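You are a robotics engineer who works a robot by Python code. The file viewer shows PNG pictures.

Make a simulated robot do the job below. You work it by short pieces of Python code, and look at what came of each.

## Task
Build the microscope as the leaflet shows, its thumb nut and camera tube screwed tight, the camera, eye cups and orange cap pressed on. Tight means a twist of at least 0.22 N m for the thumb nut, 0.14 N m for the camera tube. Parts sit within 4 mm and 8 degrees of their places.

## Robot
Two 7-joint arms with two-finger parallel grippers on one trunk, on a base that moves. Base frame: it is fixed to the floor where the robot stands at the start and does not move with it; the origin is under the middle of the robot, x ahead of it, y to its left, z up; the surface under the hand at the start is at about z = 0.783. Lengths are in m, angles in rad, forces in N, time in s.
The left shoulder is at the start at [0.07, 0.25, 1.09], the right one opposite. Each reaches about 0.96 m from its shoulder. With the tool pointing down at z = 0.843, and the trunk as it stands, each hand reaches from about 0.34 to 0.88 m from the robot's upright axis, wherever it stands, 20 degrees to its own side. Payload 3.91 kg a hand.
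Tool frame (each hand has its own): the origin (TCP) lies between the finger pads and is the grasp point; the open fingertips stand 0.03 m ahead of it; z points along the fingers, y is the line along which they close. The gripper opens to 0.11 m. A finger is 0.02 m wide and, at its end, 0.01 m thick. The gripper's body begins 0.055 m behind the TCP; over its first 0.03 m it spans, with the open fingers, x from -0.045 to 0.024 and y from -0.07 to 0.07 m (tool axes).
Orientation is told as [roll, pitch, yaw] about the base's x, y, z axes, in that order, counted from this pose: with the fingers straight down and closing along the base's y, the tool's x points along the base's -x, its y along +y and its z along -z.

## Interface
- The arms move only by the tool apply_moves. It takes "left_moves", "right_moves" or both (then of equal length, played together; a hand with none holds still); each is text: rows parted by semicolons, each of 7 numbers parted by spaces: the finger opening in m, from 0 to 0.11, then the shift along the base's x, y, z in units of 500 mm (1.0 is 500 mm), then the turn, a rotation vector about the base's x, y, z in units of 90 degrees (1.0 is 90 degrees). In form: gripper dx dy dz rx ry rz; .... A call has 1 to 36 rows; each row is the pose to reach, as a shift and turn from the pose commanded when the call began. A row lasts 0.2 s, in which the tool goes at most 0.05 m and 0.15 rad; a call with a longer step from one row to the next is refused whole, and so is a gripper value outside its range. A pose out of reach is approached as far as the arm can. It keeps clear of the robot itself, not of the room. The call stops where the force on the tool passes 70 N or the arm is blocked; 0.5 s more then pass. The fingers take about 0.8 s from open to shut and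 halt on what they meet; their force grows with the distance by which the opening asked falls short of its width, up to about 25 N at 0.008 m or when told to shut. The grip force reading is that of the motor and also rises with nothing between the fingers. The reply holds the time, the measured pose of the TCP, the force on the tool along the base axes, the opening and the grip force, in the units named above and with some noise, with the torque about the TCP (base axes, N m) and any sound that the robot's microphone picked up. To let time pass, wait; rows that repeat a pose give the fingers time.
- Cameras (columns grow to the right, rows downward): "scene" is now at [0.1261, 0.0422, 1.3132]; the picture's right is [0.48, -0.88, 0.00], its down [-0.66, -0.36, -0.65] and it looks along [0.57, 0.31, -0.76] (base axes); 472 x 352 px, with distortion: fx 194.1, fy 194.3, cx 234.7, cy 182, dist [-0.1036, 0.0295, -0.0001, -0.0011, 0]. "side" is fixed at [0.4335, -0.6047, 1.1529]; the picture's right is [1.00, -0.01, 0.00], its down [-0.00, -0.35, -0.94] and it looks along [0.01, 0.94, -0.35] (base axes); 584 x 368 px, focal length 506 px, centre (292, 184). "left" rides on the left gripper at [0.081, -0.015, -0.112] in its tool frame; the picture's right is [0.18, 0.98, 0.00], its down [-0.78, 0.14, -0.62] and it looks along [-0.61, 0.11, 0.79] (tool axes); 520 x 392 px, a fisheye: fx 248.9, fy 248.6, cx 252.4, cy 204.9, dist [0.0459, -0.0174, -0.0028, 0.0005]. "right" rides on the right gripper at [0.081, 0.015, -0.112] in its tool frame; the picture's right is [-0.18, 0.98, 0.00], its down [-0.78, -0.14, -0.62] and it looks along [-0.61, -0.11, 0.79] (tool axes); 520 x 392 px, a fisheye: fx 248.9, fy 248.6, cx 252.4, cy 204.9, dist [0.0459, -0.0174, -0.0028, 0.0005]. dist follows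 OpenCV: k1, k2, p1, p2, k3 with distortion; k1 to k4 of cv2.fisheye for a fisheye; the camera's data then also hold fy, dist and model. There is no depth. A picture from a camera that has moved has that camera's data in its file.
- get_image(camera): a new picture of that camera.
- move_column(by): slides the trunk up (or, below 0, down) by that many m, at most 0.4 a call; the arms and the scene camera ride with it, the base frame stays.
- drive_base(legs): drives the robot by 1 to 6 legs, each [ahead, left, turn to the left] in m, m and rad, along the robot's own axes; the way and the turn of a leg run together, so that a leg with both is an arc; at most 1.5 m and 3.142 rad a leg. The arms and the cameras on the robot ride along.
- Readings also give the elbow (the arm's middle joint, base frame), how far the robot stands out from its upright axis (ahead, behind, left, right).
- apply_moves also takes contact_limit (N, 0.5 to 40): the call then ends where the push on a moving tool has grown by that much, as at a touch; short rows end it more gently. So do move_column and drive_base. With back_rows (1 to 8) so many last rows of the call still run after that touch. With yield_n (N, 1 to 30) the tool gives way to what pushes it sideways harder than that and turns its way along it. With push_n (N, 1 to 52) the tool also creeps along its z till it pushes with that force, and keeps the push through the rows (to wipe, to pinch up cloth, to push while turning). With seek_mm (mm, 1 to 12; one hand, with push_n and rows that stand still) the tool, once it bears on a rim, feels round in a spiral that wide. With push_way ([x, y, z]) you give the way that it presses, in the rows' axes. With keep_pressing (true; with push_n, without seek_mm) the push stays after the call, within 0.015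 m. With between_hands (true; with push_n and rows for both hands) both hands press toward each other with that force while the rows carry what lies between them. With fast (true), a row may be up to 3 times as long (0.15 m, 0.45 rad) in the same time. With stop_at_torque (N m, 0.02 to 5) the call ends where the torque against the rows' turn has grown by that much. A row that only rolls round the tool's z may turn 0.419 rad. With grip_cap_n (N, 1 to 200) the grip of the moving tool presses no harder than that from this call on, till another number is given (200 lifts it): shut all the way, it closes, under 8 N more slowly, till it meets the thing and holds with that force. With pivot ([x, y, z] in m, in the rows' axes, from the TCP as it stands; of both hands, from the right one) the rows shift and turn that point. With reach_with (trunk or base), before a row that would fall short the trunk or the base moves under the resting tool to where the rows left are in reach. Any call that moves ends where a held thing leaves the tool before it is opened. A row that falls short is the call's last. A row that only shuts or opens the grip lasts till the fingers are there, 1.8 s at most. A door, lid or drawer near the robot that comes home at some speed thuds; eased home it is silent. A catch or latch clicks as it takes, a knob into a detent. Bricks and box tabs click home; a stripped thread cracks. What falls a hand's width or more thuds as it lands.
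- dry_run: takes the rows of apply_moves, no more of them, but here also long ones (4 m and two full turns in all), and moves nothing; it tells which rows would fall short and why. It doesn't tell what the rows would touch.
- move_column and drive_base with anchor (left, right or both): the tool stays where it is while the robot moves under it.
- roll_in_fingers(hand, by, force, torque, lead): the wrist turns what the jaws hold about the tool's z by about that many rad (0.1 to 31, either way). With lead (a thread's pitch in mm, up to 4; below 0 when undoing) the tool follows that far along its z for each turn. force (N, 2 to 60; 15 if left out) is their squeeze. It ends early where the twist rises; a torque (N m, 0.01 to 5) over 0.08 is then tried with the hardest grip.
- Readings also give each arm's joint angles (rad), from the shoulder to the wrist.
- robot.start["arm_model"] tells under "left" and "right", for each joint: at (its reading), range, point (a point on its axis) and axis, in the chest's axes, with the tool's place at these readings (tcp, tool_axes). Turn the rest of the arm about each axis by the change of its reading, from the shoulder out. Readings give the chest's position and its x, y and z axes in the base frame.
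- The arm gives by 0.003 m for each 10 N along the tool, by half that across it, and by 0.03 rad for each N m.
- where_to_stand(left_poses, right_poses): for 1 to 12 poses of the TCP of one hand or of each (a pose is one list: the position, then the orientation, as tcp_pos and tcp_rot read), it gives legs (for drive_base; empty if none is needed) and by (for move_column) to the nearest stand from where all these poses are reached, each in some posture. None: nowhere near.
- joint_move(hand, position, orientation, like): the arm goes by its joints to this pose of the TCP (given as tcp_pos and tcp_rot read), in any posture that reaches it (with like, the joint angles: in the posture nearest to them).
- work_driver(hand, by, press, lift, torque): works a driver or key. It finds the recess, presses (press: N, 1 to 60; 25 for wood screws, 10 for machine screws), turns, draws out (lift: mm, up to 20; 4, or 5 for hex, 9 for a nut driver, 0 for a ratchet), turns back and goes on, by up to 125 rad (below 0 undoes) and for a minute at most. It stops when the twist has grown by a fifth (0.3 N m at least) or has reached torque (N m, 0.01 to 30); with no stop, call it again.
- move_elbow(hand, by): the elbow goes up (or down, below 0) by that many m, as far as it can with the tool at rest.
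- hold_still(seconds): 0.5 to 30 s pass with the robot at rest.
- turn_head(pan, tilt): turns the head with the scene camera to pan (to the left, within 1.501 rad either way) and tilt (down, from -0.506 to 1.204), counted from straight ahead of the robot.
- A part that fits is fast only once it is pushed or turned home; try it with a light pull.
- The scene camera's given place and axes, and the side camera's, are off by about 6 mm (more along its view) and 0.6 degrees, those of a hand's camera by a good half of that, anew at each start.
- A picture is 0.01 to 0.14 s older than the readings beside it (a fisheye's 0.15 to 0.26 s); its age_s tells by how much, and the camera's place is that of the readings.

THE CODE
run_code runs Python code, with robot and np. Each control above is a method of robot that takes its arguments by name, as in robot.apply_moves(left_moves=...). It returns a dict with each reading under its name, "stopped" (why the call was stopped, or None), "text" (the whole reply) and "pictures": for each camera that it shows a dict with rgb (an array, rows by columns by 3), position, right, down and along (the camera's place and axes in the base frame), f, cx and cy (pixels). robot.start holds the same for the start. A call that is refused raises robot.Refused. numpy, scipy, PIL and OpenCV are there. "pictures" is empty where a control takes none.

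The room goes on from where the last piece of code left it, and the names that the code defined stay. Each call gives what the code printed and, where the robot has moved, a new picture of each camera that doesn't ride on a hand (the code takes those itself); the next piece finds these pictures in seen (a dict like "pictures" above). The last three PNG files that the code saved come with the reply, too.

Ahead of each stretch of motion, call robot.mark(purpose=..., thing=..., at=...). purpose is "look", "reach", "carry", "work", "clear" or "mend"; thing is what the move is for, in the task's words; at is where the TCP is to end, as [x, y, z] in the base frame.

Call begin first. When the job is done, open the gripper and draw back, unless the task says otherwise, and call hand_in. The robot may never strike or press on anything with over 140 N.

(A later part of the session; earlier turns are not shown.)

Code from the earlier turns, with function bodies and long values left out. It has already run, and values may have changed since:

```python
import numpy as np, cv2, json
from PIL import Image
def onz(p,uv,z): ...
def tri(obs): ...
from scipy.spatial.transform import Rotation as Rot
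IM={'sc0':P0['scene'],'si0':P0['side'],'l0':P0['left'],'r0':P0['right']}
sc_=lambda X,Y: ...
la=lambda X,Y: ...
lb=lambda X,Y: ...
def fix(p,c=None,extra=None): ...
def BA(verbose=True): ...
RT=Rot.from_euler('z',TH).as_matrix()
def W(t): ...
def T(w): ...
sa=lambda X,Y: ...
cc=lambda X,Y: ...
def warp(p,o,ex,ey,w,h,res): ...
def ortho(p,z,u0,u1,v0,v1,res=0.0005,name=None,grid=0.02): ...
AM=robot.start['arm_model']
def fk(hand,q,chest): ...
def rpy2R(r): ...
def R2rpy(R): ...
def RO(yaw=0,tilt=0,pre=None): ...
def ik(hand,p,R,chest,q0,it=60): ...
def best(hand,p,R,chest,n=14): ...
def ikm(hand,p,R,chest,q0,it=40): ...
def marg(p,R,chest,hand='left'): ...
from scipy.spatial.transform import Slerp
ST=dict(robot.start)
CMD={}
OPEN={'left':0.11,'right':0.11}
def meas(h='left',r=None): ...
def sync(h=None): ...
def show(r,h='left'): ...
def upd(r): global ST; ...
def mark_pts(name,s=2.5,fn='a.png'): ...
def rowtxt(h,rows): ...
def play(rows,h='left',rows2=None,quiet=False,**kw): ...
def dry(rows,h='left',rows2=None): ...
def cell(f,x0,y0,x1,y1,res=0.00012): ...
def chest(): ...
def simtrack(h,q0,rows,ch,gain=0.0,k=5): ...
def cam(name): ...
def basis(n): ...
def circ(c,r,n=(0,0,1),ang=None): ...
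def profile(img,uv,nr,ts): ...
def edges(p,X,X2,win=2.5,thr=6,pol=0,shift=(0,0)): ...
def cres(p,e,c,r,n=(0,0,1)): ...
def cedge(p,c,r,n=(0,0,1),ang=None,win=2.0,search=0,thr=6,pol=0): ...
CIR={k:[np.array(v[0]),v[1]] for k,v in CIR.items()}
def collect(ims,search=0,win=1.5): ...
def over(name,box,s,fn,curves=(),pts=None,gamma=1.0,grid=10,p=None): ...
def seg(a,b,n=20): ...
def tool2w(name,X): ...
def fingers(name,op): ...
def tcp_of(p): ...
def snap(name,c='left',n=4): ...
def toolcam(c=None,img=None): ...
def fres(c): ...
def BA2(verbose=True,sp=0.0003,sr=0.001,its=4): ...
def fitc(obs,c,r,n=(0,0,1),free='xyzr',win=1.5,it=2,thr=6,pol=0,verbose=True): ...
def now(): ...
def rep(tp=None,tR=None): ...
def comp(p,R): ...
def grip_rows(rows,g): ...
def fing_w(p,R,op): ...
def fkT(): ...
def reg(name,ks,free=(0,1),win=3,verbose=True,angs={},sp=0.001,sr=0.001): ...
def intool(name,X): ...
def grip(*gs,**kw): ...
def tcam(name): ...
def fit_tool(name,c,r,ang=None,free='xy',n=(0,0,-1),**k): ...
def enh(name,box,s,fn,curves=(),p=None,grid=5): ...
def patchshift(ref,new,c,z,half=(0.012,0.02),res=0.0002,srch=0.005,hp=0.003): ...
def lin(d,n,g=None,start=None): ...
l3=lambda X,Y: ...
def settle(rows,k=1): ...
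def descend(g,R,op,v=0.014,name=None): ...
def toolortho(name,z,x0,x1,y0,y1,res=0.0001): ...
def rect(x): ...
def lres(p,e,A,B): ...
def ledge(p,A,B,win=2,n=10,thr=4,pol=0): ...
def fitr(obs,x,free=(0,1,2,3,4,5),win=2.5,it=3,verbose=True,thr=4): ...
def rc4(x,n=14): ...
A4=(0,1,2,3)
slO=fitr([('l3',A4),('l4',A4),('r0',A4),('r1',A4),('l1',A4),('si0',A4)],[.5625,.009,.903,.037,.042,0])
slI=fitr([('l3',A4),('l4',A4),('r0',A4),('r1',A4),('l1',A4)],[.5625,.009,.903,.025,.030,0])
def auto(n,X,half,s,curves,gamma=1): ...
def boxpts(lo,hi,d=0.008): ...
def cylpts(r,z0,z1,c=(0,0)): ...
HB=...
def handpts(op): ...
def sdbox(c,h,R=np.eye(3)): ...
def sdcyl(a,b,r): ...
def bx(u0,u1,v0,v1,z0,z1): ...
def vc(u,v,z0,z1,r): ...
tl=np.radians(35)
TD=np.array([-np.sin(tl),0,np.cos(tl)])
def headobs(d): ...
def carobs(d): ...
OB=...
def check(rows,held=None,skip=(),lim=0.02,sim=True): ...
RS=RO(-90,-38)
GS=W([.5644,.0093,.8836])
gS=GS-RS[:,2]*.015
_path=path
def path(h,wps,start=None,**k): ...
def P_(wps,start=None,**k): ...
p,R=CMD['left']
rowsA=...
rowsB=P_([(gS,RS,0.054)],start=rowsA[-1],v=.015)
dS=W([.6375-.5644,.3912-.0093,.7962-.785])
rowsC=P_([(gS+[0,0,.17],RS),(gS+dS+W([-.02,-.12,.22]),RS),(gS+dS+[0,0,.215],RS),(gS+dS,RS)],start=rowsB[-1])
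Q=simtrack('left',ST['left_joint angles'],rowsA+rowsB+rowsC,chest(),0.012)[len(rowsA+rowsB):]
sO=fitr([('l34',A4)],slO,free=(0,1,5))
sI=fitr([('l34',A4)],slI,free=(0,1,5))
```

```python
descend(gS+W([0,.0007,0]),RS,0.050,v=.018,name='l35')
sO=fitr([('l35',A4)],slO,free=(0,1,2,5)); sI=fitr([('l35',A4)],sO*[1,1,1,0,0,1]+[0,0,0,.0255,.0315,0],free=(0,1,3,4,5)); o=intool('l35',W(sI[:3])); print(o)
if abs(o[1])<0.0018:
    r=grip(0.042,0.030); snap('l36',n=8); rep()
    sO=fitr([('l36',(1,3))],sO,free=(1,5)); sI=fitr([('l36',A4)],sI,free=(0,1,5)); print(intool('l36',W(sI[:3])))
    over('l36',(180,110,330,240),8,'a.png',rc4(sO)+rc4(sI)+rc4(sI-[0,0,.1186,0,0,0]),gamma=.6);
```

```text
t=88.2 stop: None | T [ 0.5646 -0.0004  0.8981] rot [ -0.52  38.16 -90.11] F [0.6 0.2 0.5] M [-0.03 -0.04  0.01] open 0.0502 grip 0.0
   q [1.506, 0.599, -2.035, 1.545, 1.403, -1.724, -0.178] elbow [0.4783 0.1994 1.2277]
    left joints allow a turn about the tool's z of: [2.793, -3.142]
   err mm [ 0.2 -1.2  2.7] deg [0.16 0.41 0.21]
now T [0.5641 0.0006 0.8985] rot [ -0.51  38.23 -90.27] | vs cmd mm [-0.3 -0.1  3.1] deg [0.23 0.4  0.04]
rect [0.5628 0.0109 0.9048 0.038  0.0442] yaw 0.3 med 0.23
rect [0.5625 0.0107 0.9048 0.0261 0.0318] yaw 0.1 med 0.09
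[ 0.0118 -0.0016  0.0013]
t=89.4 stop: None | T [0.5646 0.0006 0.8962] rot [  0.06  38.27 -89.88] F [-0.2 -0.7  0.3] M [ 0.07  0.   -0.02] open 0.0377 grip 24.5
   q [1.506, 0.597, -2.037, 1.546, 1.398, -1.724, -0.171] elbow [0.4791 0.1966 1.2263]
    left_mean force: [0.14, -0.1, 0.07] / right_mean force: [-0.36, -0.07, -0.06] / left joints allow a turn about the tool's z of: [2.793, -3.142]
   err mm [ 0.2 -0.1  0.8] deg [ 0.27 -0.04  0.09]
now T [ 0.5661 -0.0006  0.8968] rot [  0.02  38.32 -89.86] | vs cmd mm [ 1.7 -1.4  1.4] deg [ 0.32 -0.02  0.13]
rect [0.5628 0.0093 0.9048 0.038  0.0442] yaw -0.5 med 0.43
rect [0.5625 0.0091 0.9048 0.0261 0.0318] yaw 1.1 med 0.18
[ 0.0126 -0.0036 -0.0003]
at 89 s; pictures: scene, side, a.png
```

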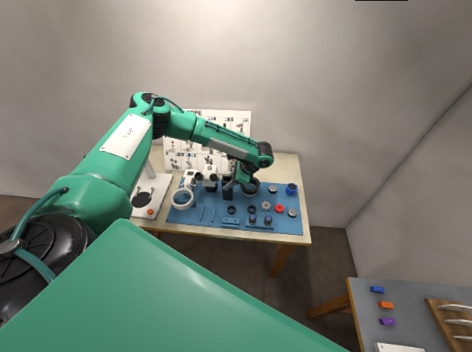

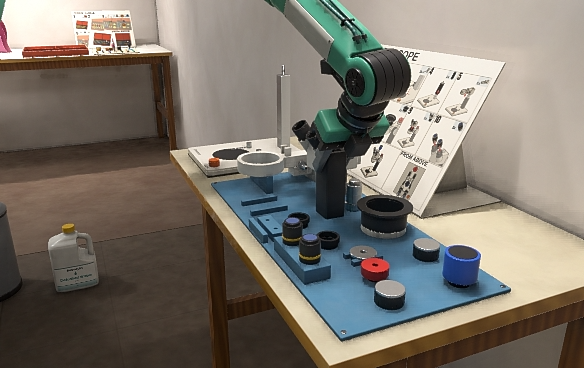

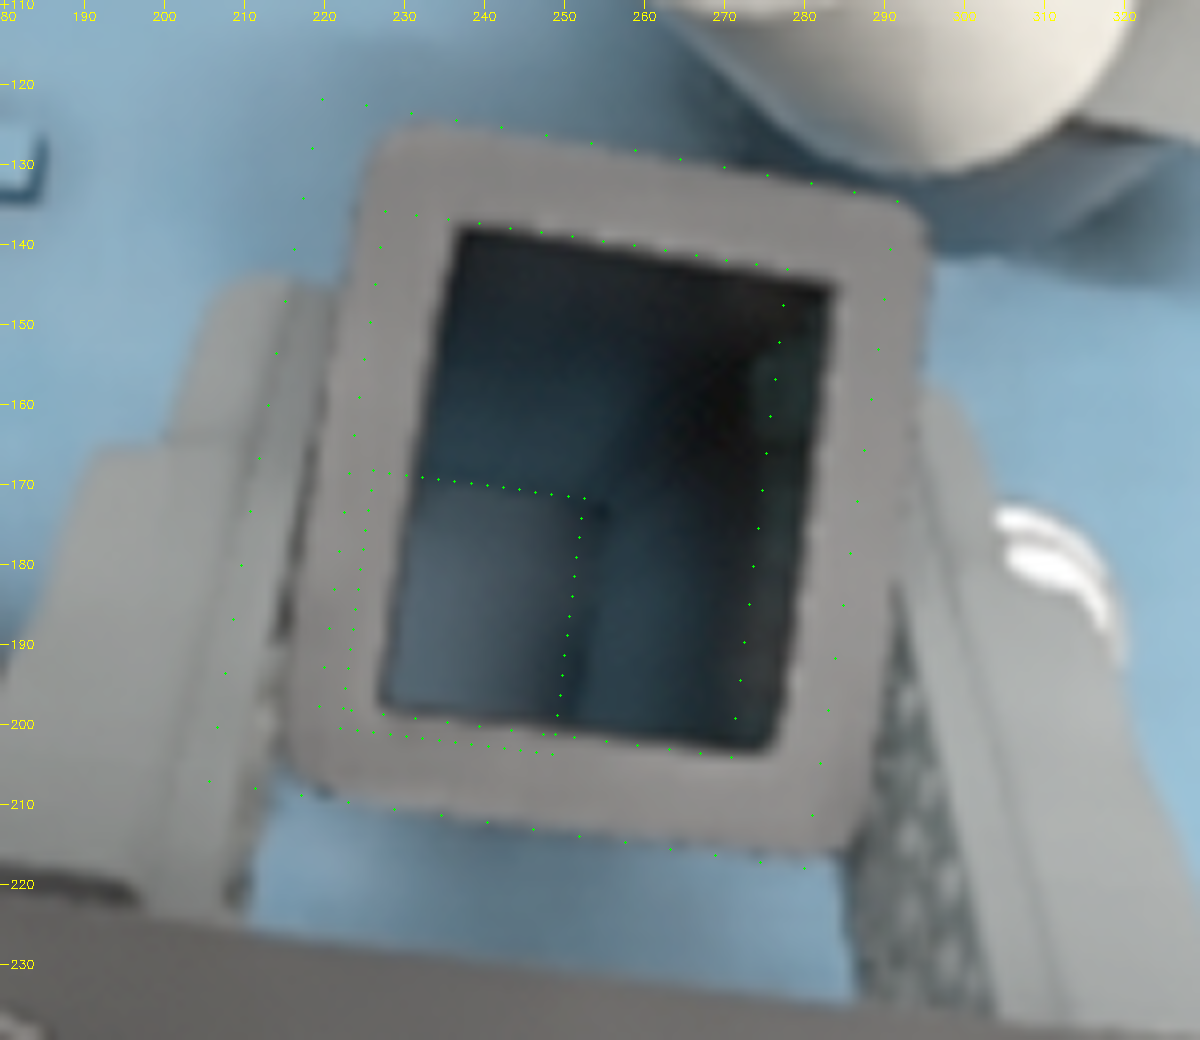

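```python
sI=fitr([('l36',A4)],[.566,.0091,.9036,.0255,.0315,0],free=(0,1,3,4,5)); sO=fitr([('l36',(1,3))],[sI[0],sI[1],.9036,.038,.044,0],free=(1,2,5))
sI=fitr([('l36',A4)],[sI[0],sI[1],sO[2],.0255,.0315,0],free=(0,1,3,4,5))
sB=fitr([('l36',(1,2))],[sI[0],sI[1],sO[2]-.1186,sI[3],sI[4],sI[5]],free=(0,1),thr=1.5)
sTop=intool('l36',W(sI[:3])); sBot=intool('l36',W(sB[:3])); print(sTop,sBot)
Rh=IM['l36']['tcp'][1]; sRot=Rh.T@RT   # sleeve axes in the tool
over('l36',(180,110,330,240),8,'a.png',rc4(sO)+rc4(sI)+rc4(sB),gamma=.6);
held=(boxpts([-.019,-.022,-.1186],[.019,.022,0])@sRot.T)+sTop
COL=W([.6375,.3912,.9755])
Rp=RT@sRot.T
end=COL+[0,0,.032]-Rp@sBot
p,R=CMD['left']
rows=P_([(p+[0,0,.175],R),(end+W([-.025,-.14,.012]),Rp),(end+[0,0,.012],Rp),(end,Rp)],blend=[.06,.08,.012],slow0=(.005,.015),slow=(.03,.01))
check(rows,held,skip=('sleeve','table')); d=dry(rows); print(T(end))
```

```text
rect [0.5661 0.0093 0.9036 0.0259 0.0319] yaw 0.1 med 0.11
rect [0.5661 0.0094 0.9041 0.038  0.044 ] yaw 0.0 med 0.18
rect [0.5661 0.0092 0.9041 0.0258 0.0318] yaw 0.2 med 0.11
rect [0.566  0.0087 0.7855 0.0258 0.0318] yaw 0.2 med 0.18
[ 0.0123 -0.      0.0004] [-0.0617 -0.0002  0.0931]
17 rows; near: {'fing-head': (16.5, 0), 'held-head': (6.8, 4), 'held-tube': (16.1, 0), 'held-column': (10.5, 16)}
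  q end [ 2.13  1.35 -2.23  1.58  1.13 -1.83 -1.02] min margin [0.81 1.   0.33 0.75 1.31 0.09 1.97]
17 rows: every row is in reach
[0.6377 0.3819 1.1188]
at 89 s; pictures: scene, side, a.png
```

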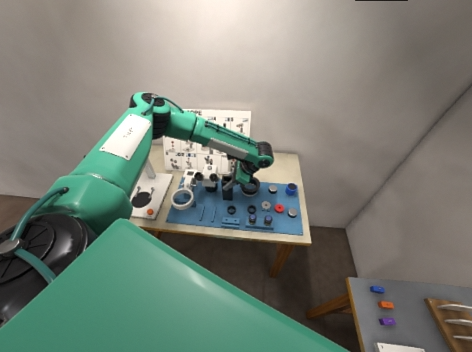

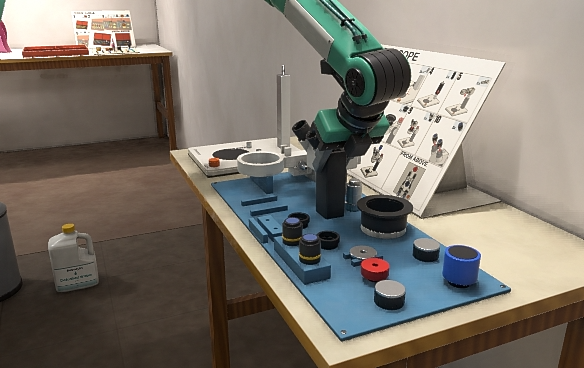

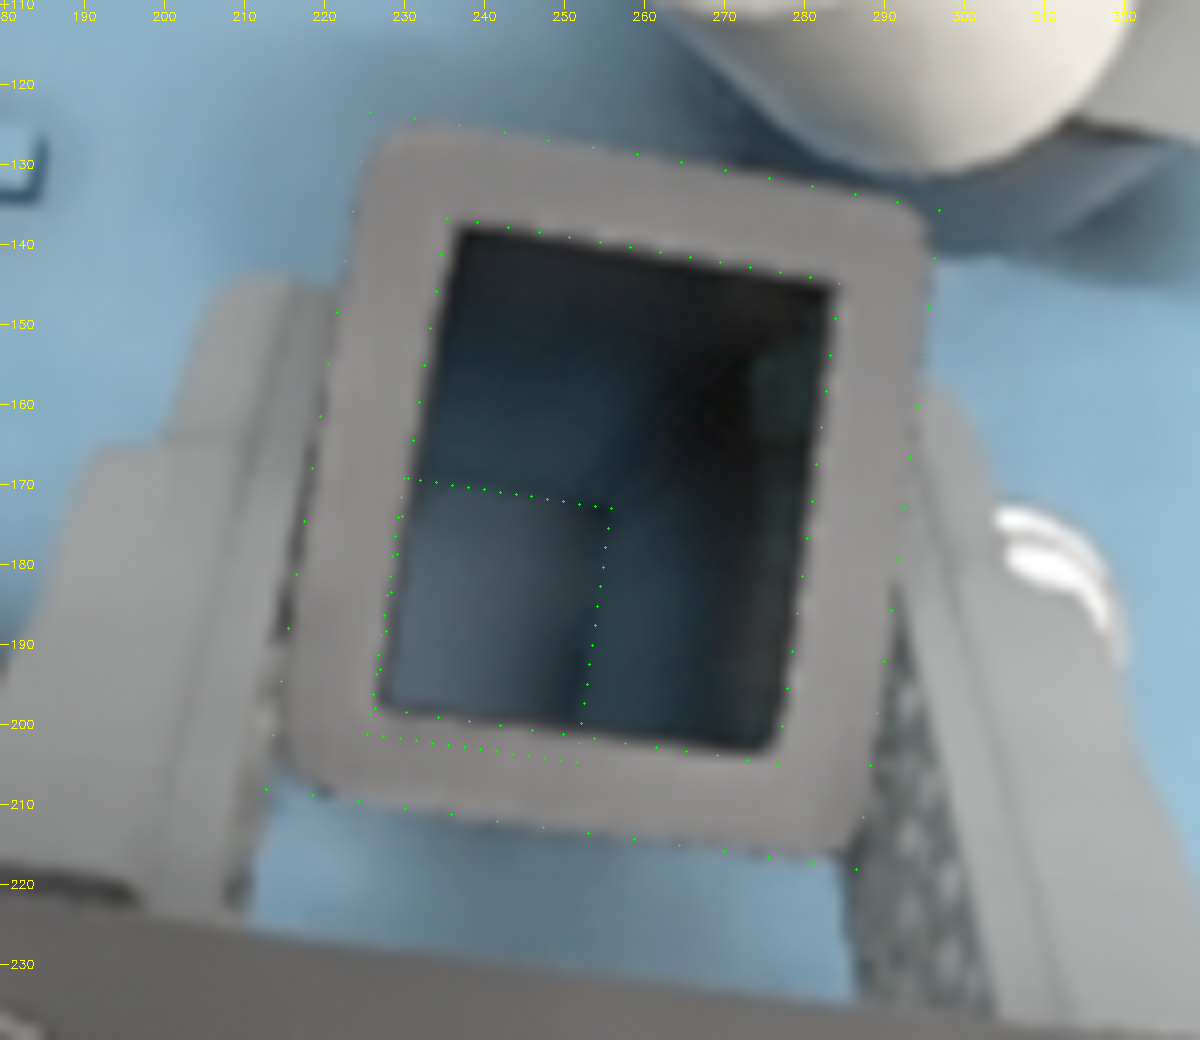

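```python
end=COL+[0,0,.007]-Rp@sBot
rows=P_([(p+W([0,-.003,.205]),R),(end+W([-.025,-.14,.045]),Rp),(end+[0,0,.045],Rp),(end,Rp)],blend=[.05,.08,.018],slow0=(.005,.015),slow=(.03,.01))
check(rows,held,skip=('sleeve','table')); d=dry(rows)
if 'every row' in d['text']:
    robot.mark(purpose='carry',thing='sleeve',at=(gS+dS).tolist())
    r=play(settle(rows)); rep(); snap('l37',n=10); snap('si37','side',6)
    p,R=IM['l37']['tcp']; print('bottom',T(p+R@sBot),'top',T(p+R@sTop))
    xb=np.r_[T(p+R@sBot),.0258,.0318,0]; xt=np.r_[T(p+R@sTop),.0258,.0318,0]
    over('l37',(180,110,330,240),8,'a.png',rc4(xb)+rc4(xt),gamma=.6);
    over('l37',(0,0,520,260),2.8,'b.png',[circ(W([.503,.391,.7962]),.0457)]);
```

```text
18 rows; near: {'fing-head': (16.5, 0), 'held-head': (11.0, 0), 'held-tube': (16.1, 0), 'held-column': (-0.2, 16)}
  q end [ 2.09  1.34 -2.25  1.58  1.13 -1.78 -0.99] min margin [0.77 1.   0.3  0.75 1.26 0.07 1.98]
18 rows: every row is in reach
t=94.2 stop: None | T [0.639  0.3817 1.0922] rot [ -0.06  38.27 -89.99] F [-0.8 -0.9 -1.1] M [-0.03 -0.01 -0.01] open 0.0377 grip 25.2
   q [2.091, 1.351, -2.224, 1.597, 1.124, -1.805, -0.993] elbow [0.3212 0.4545 1.2951]
    left joints allow a turn about the tool's z of: [1.92, -4.014]
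   err mm [ 1.4 -0.2 -1.6] deg [-0.04  0.06 -0.09]
now T [0.6412 0.3819 1.0945] rot [ -0.04  38.28 -89.88] | vs cmd mm [ 3.5 -0.1  0.7] deg [-0.04  0.05  0.02]
bottom [0.6409 0.3911 0.9832] top [0.6412 0.3917 1.1018]
at 94 s; pictures: scene, side, a.png, b.png
```

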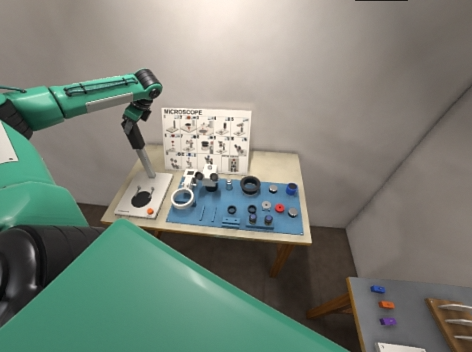

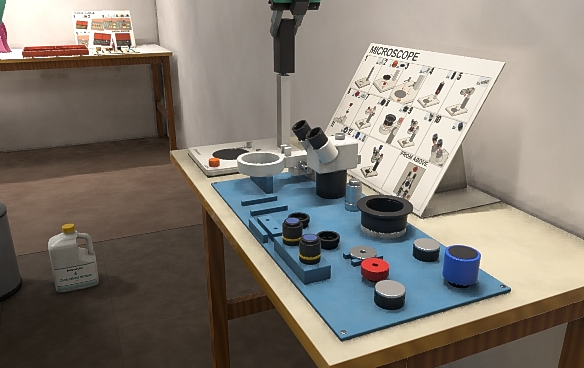

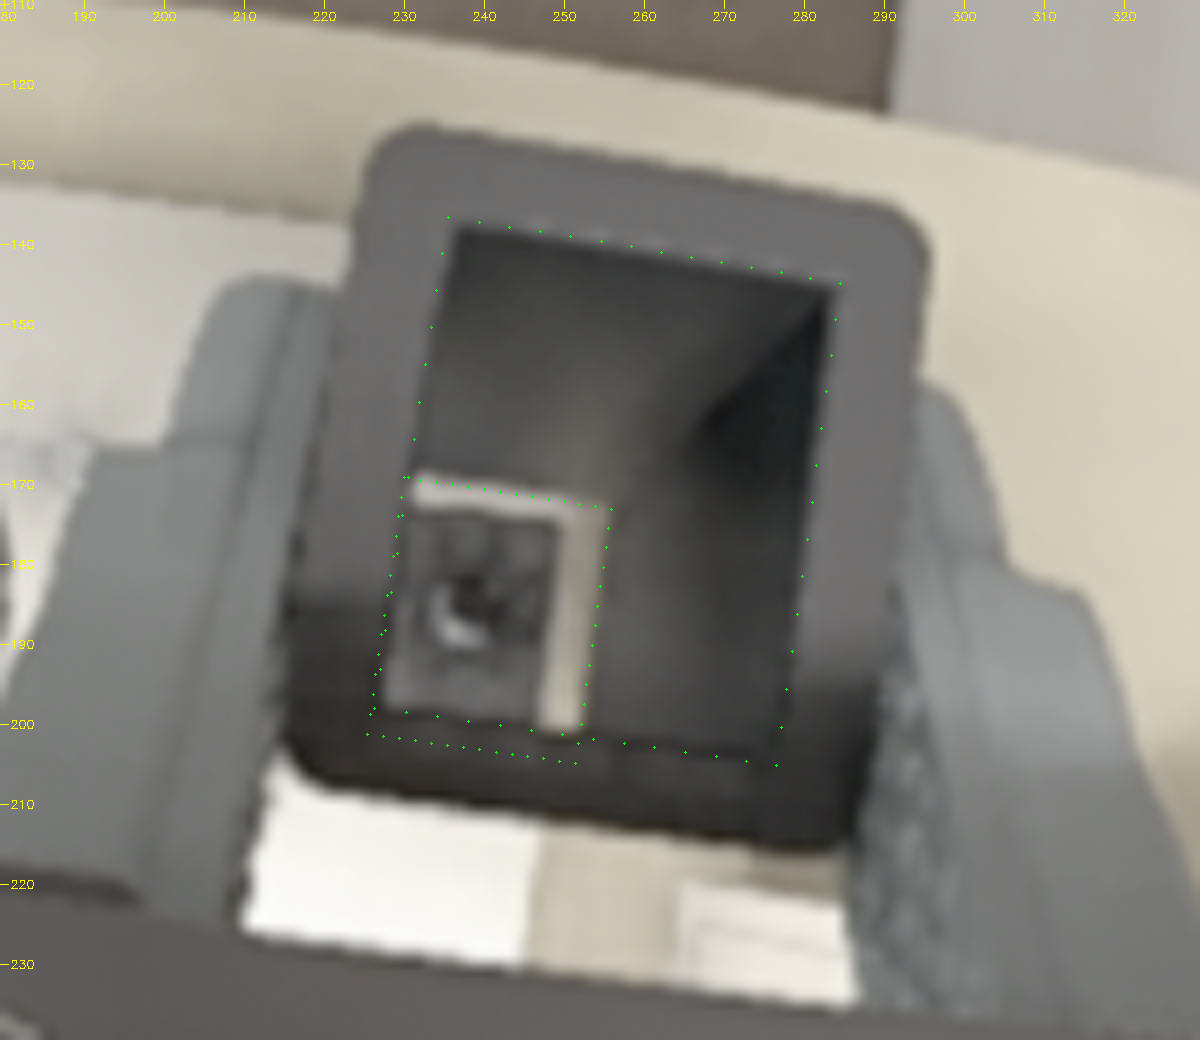

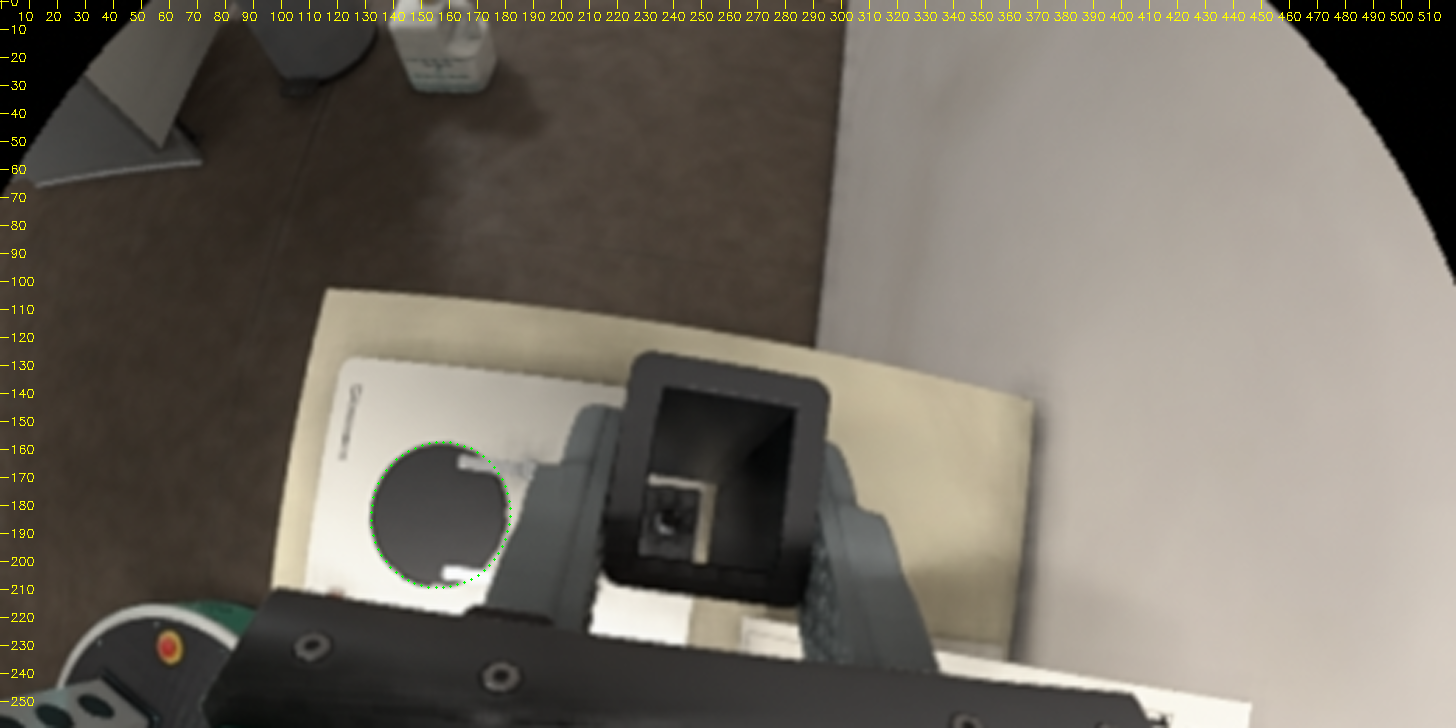

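```python
b=fitr([('l37',(1,2))],[xb[0],xb[1],xb[2],.0255,.0315,0],free=(0,1),win=1.5)
c=fitr([('l37',(1,2))],[.6377,.3895,.9755,.022,.028,0],free=(0,1,5),win=1.5)
print((c-b)[:2]*1000)
enh('l37',(220,160,265,210),20,'a.png',rc4(b)+rc4(c));
```

```text
rect [0.6406 0.3916 0.9832 0.0255 0.0315] yaw 0.0 med 0.11
rect [0.6381 0.3915 0.9755 0.022  0.028 ] yaw 1.5 med 0.10
[-2.4859 -0.1594]
at 94 s; pictures: a.png
```

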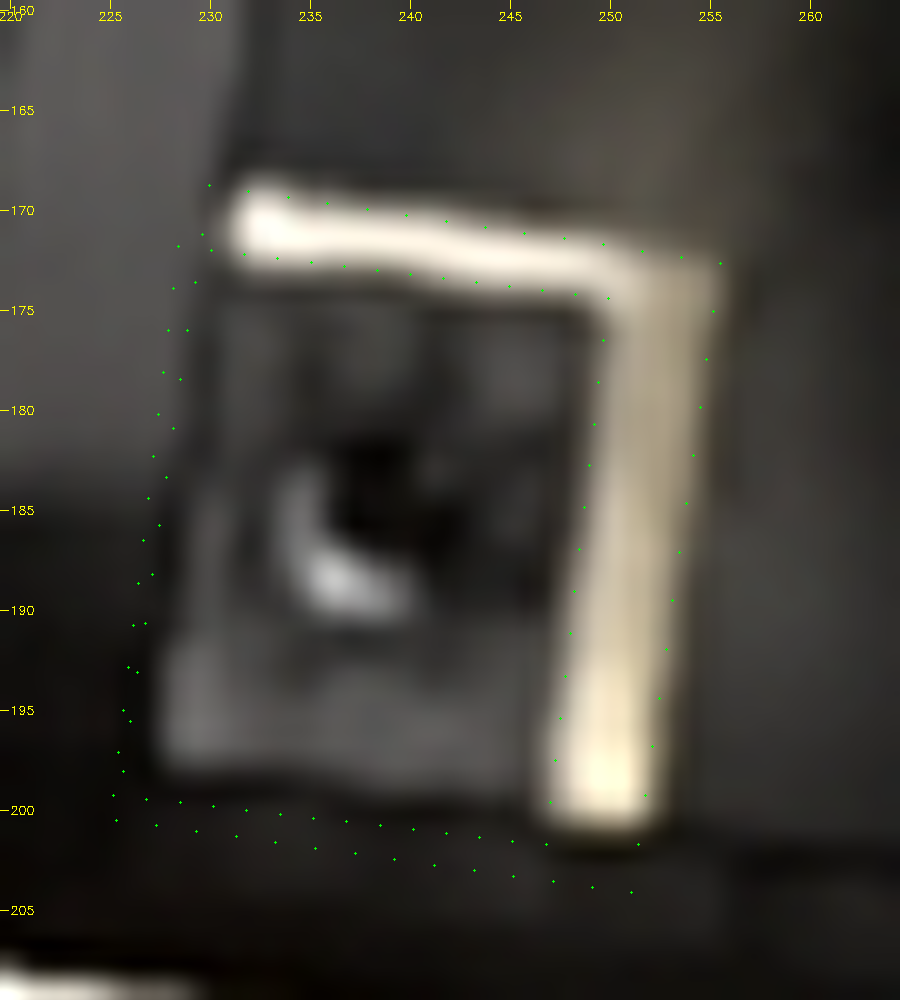

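```python
robot.mark(purpose='work',thing='sleeve',at=(gS+dS).tolist())
rows=lin(W([-.002,0,-.001]),1); rows+=lin([0,0,-.02],6,start=rows[-1][:2])
r=play(rows,contact_limit=4); rep(); snap('l38',n=6)
enh('l38',(220,130,290,210),12,'a.png');
```

```text
t=96.0 stop: None | T [0.6361 0.3807 1.0744] rot [  0.06  38.27 -89.88] F [ 0.   0.6 -1.1] M [0.03 0.01 0.  ] open 0.0377 grip 25.4
   q [2.051, 1.353, -2.227, 1.604, 1.121, -1.772, -0.965] elbow [0.3233 0.4565 1.2926]
    left joints allow a turn about the tool's z of: [1.92, -4.014]
   err mm [ 0.4 -1.2  1.6] deg [-0.04 -0.03 -0.05]
now T [0.6377 0.3813 1.0743] rot [ -0.01  38.3  -89.82] | vs cmd mm [ 2.1 -0.7  1.5] deg [-0.02  0.02  0.05]
at 96 s; pictures: scene, side, a.png
```

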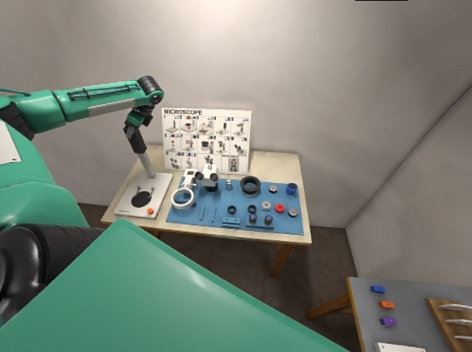

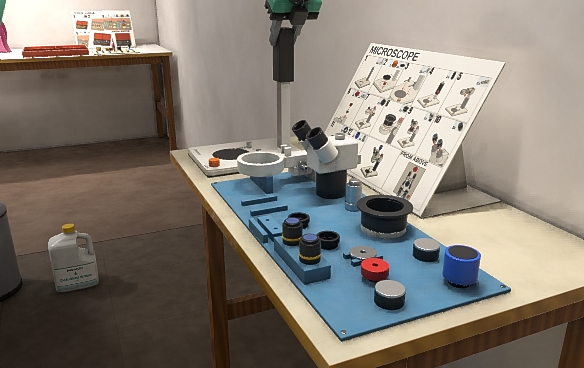

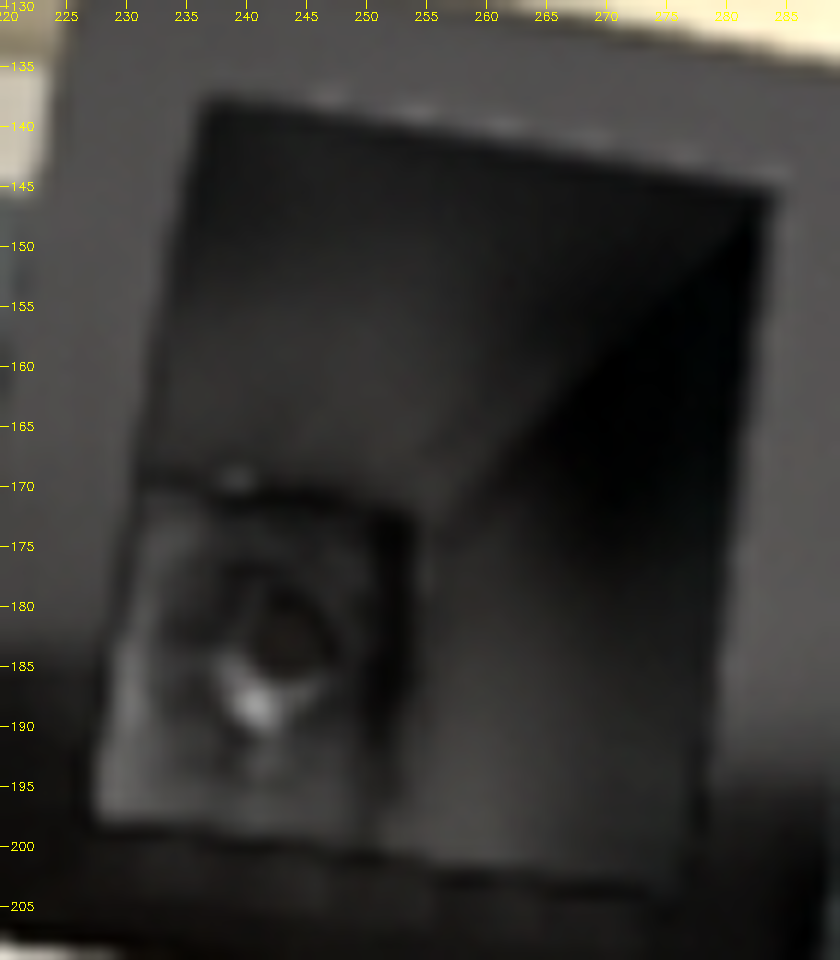

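```python
rows=lin(W([0,.0005,-.158]),10); rows+=lin([0,0,-.016],8,start=rows[-1][:2])
r=play(rows,contact_limit=5); rep(); snap('l39',n=8)
p,R=IM['l39']['tcp']; print('bottom',T(p+R@sBot),'top',T(p+R@sTop))
over('l39',(60,40,400,260),4,'a.png');
```

```text
t=102.1 stop: stopped in row 9 (left hand): the force on the tool changed by as much as was asked; the commanded pose now lies on the row's line, as far along as the tool got | T [0.6361 0.383  0.9411] rot [  0.06  38.16 -89.99] F [ 3.3 -0.9 -1.9] M [-0.03 -0.01 -0.03] open 0.0377 grip 24.6
   q [1.719, 1.288, -2.192, 1.522, 1.107, -1.522, -0.82] elbow [0.3493 0.4332 1.2615]
    left joints allow a turn about the tool's z of: [2.094, -3.84] / stopped in row 9 (left hand): the force on the tool changed by as much as was asked; the commanded pose now lies on the row's line, as far along as the tool got
   err mm [ 0.4  0.6 42.3] deg [-0.16 -0.03 -0.16]
now T [0.6368 0.383  0.9399] rot [  0.09  38.23 -89.98] | vs cmd mm [ 0.7  0.  -1.2] deg [ 0.07 -0.03 -0.01]
bottom [0.6368 0.3921 0.8286] top [0.6368 0.3929 0.9472]
at 102 s; pictures: scene, side, a.png
```

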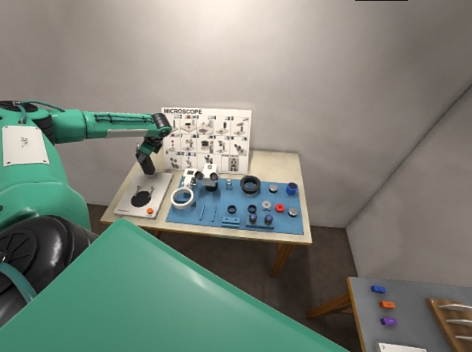

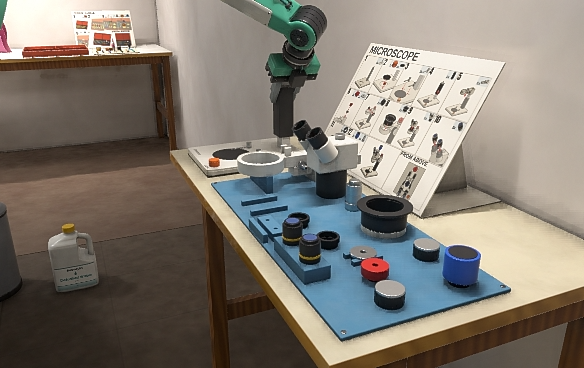

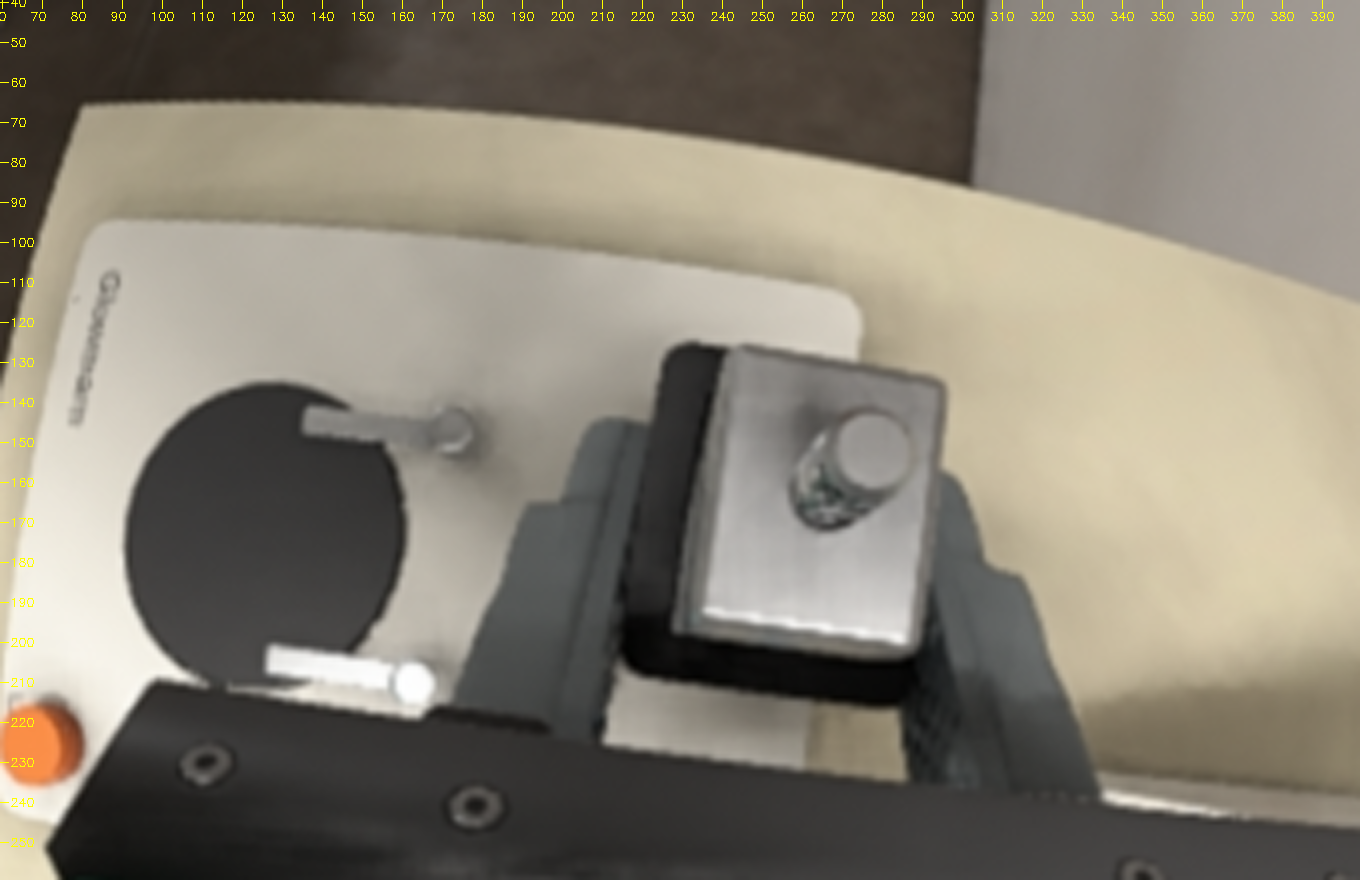

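```python
rows=lin(W([.0013,-.0002,-.003]),1); rows+=lin([0,0,-.021],4,start=rows[-1][:2]); rows+=lin([0,0,-.014],7,start=rows[-1][:2])
r=play(rows,contact_limit=6); rep(); snap('l40',n=8)
p,R=IM['l40']['tcp']; print('bottom',T(p+R@sBot),'top',T(p+R@sTop))
over('l40',(60,40,400,260),4,'a.png');
```

```text
t=105.0 stop: stopped in row 11 (left hand): the force on the tool changed by as much as was asked; the commanded pose now lies on the row's line, as far along as the tool got | T [0.6376 0.381  0.9078] rot [  0.06  38.27 -89.99] F [-0.   0.8  1.4] M [-0.02 -0.02 -0.02] open 0.0377 grip 25.6
   q [1.616, 1.255, -2.154, 1.477, 1.101, -1.468, -0.794] elbow [0.3605 0.4262 1.2464]
    left joints allow a turn about the tool's z of: [2.269, -3.84] / stopped in row 11 (left hand): the force on the tool changed by as much as was asked; the commanded pose now lies on the row's line, as far along as the tool got
   err mm [ 0.3 -1.8  4.7] deg [0.11 0.   0.  ]
now T [0.6386 0.38   0.908 ] rot [  0.11  38.27 -89.85] | vs cmd mm [ 1.  -1.   0.2] deg [-0.01 -0.04  0.11]
bottom [0.6386 0.3892 0.7967] top [0.6386 0.3899 0.9153]
at 105 s; pictures: scene, side, a.png
```

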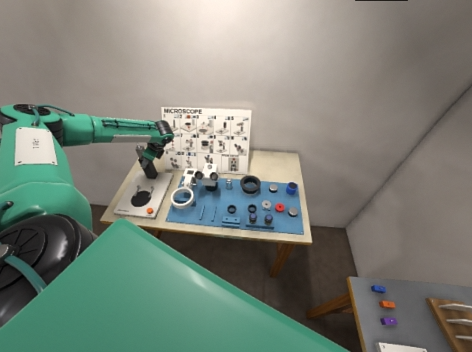

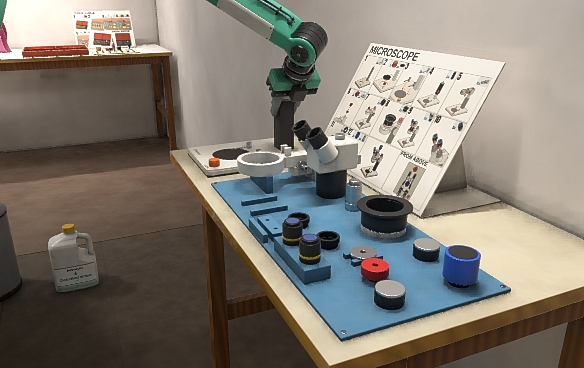

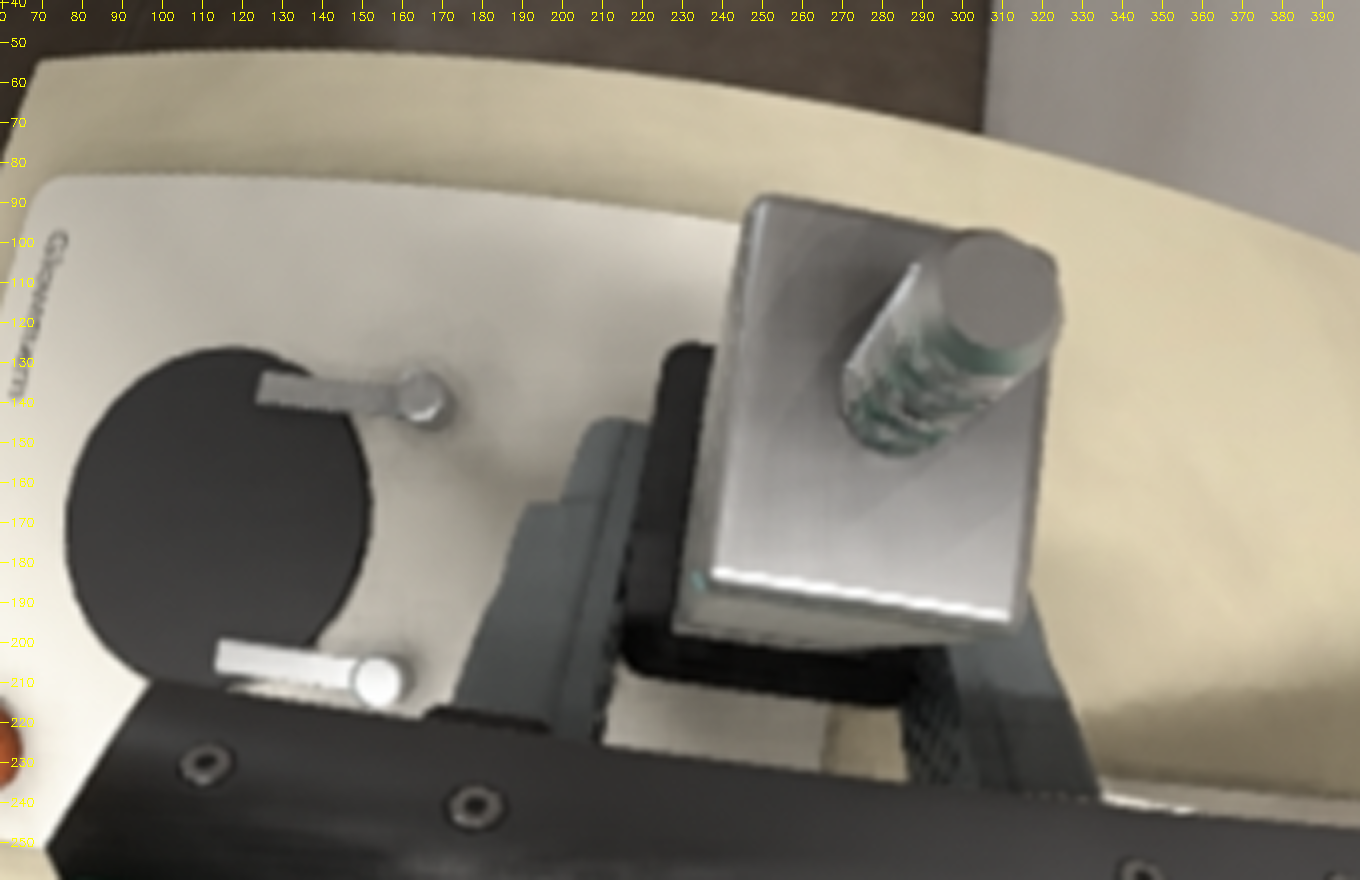

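```python
st,sr_=fitc([('l39',np.r_[0:360:10])],onz(cam('l39'),(277.5,152),.996),.0036,free='xyr',win=2)
st2,_=fitc([('l40',np.r_[0:360:10])],onz(cam('l40'),(309,111.5),.996),.0036,free='xyr',win=2)
c39=fitr([('l39',(1,2))],[.637,.392,.9755,.022,.028,0],free=(0,1,5)); 
hd=fitr([('l3',(1,2,3)),('l34',(2,3)),('r0',(1,2,3)),('l0',(1,2,3)),('l4',(3,))],[.61,.0925,.896,.08,.064,0],free=(0,1,2,4,5),win=3)
print('axle tips')
aL=tri([(cam('l0'),la(1110,698)),(cam('l3'),l3(817,255)),(cam('l1'),l3(624,294))]); aR=tri([(cam('l3'),l3(699,234)),(cam('l0'),la(846,785)),(cam('si0'),sc_(935,845)),(cam('l1'),l3(544,313))])
print(T(aL[0]),aL[1],T(aR[0]),aR[1])
a=over('l3',(160,50,320,145),9,None,rc4(hd)+[seg(aL[0],aR[0])],gamma=1.6); b=over('l34',(215,40,375,135),9,None,rc4(hd),gamma=1.3)
Image.fromarray(np.vstack([a,b])).save('a.png')
over('l34',(150,0,400,80),6,'b.png',[seg(aL[0],aR[0])],gamma=1.4);
```

```text
fit [0.6375 0.3926 0.996 ] r 0.0030 n [36] med 0.11
fit [0.6387 0.391  0.996 ] r 0.0032 n [29] med 0.44
rect [0.6364 0.3924 0.9755 0.022  0.028 ] yaw 0.1 med 0.09
rect [0.6118 0.0953 0.8934 0.08   0.0607] yaw 0.6 med 0.28
axle tips
[0.588  0.2252 0.8193] [array([-0.5, -0.4]), array([-0.5,  0.3]), array([ 0.5, -0.1])] [0.5854 0.1564 0.8234] [array([ 0.5, -0.7]), array([ 0.4, -0.5]), array([ 0.7, -0.3]), array([-0.4,  0.2])]
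at 105 s; pictures: a.png, b.png
```

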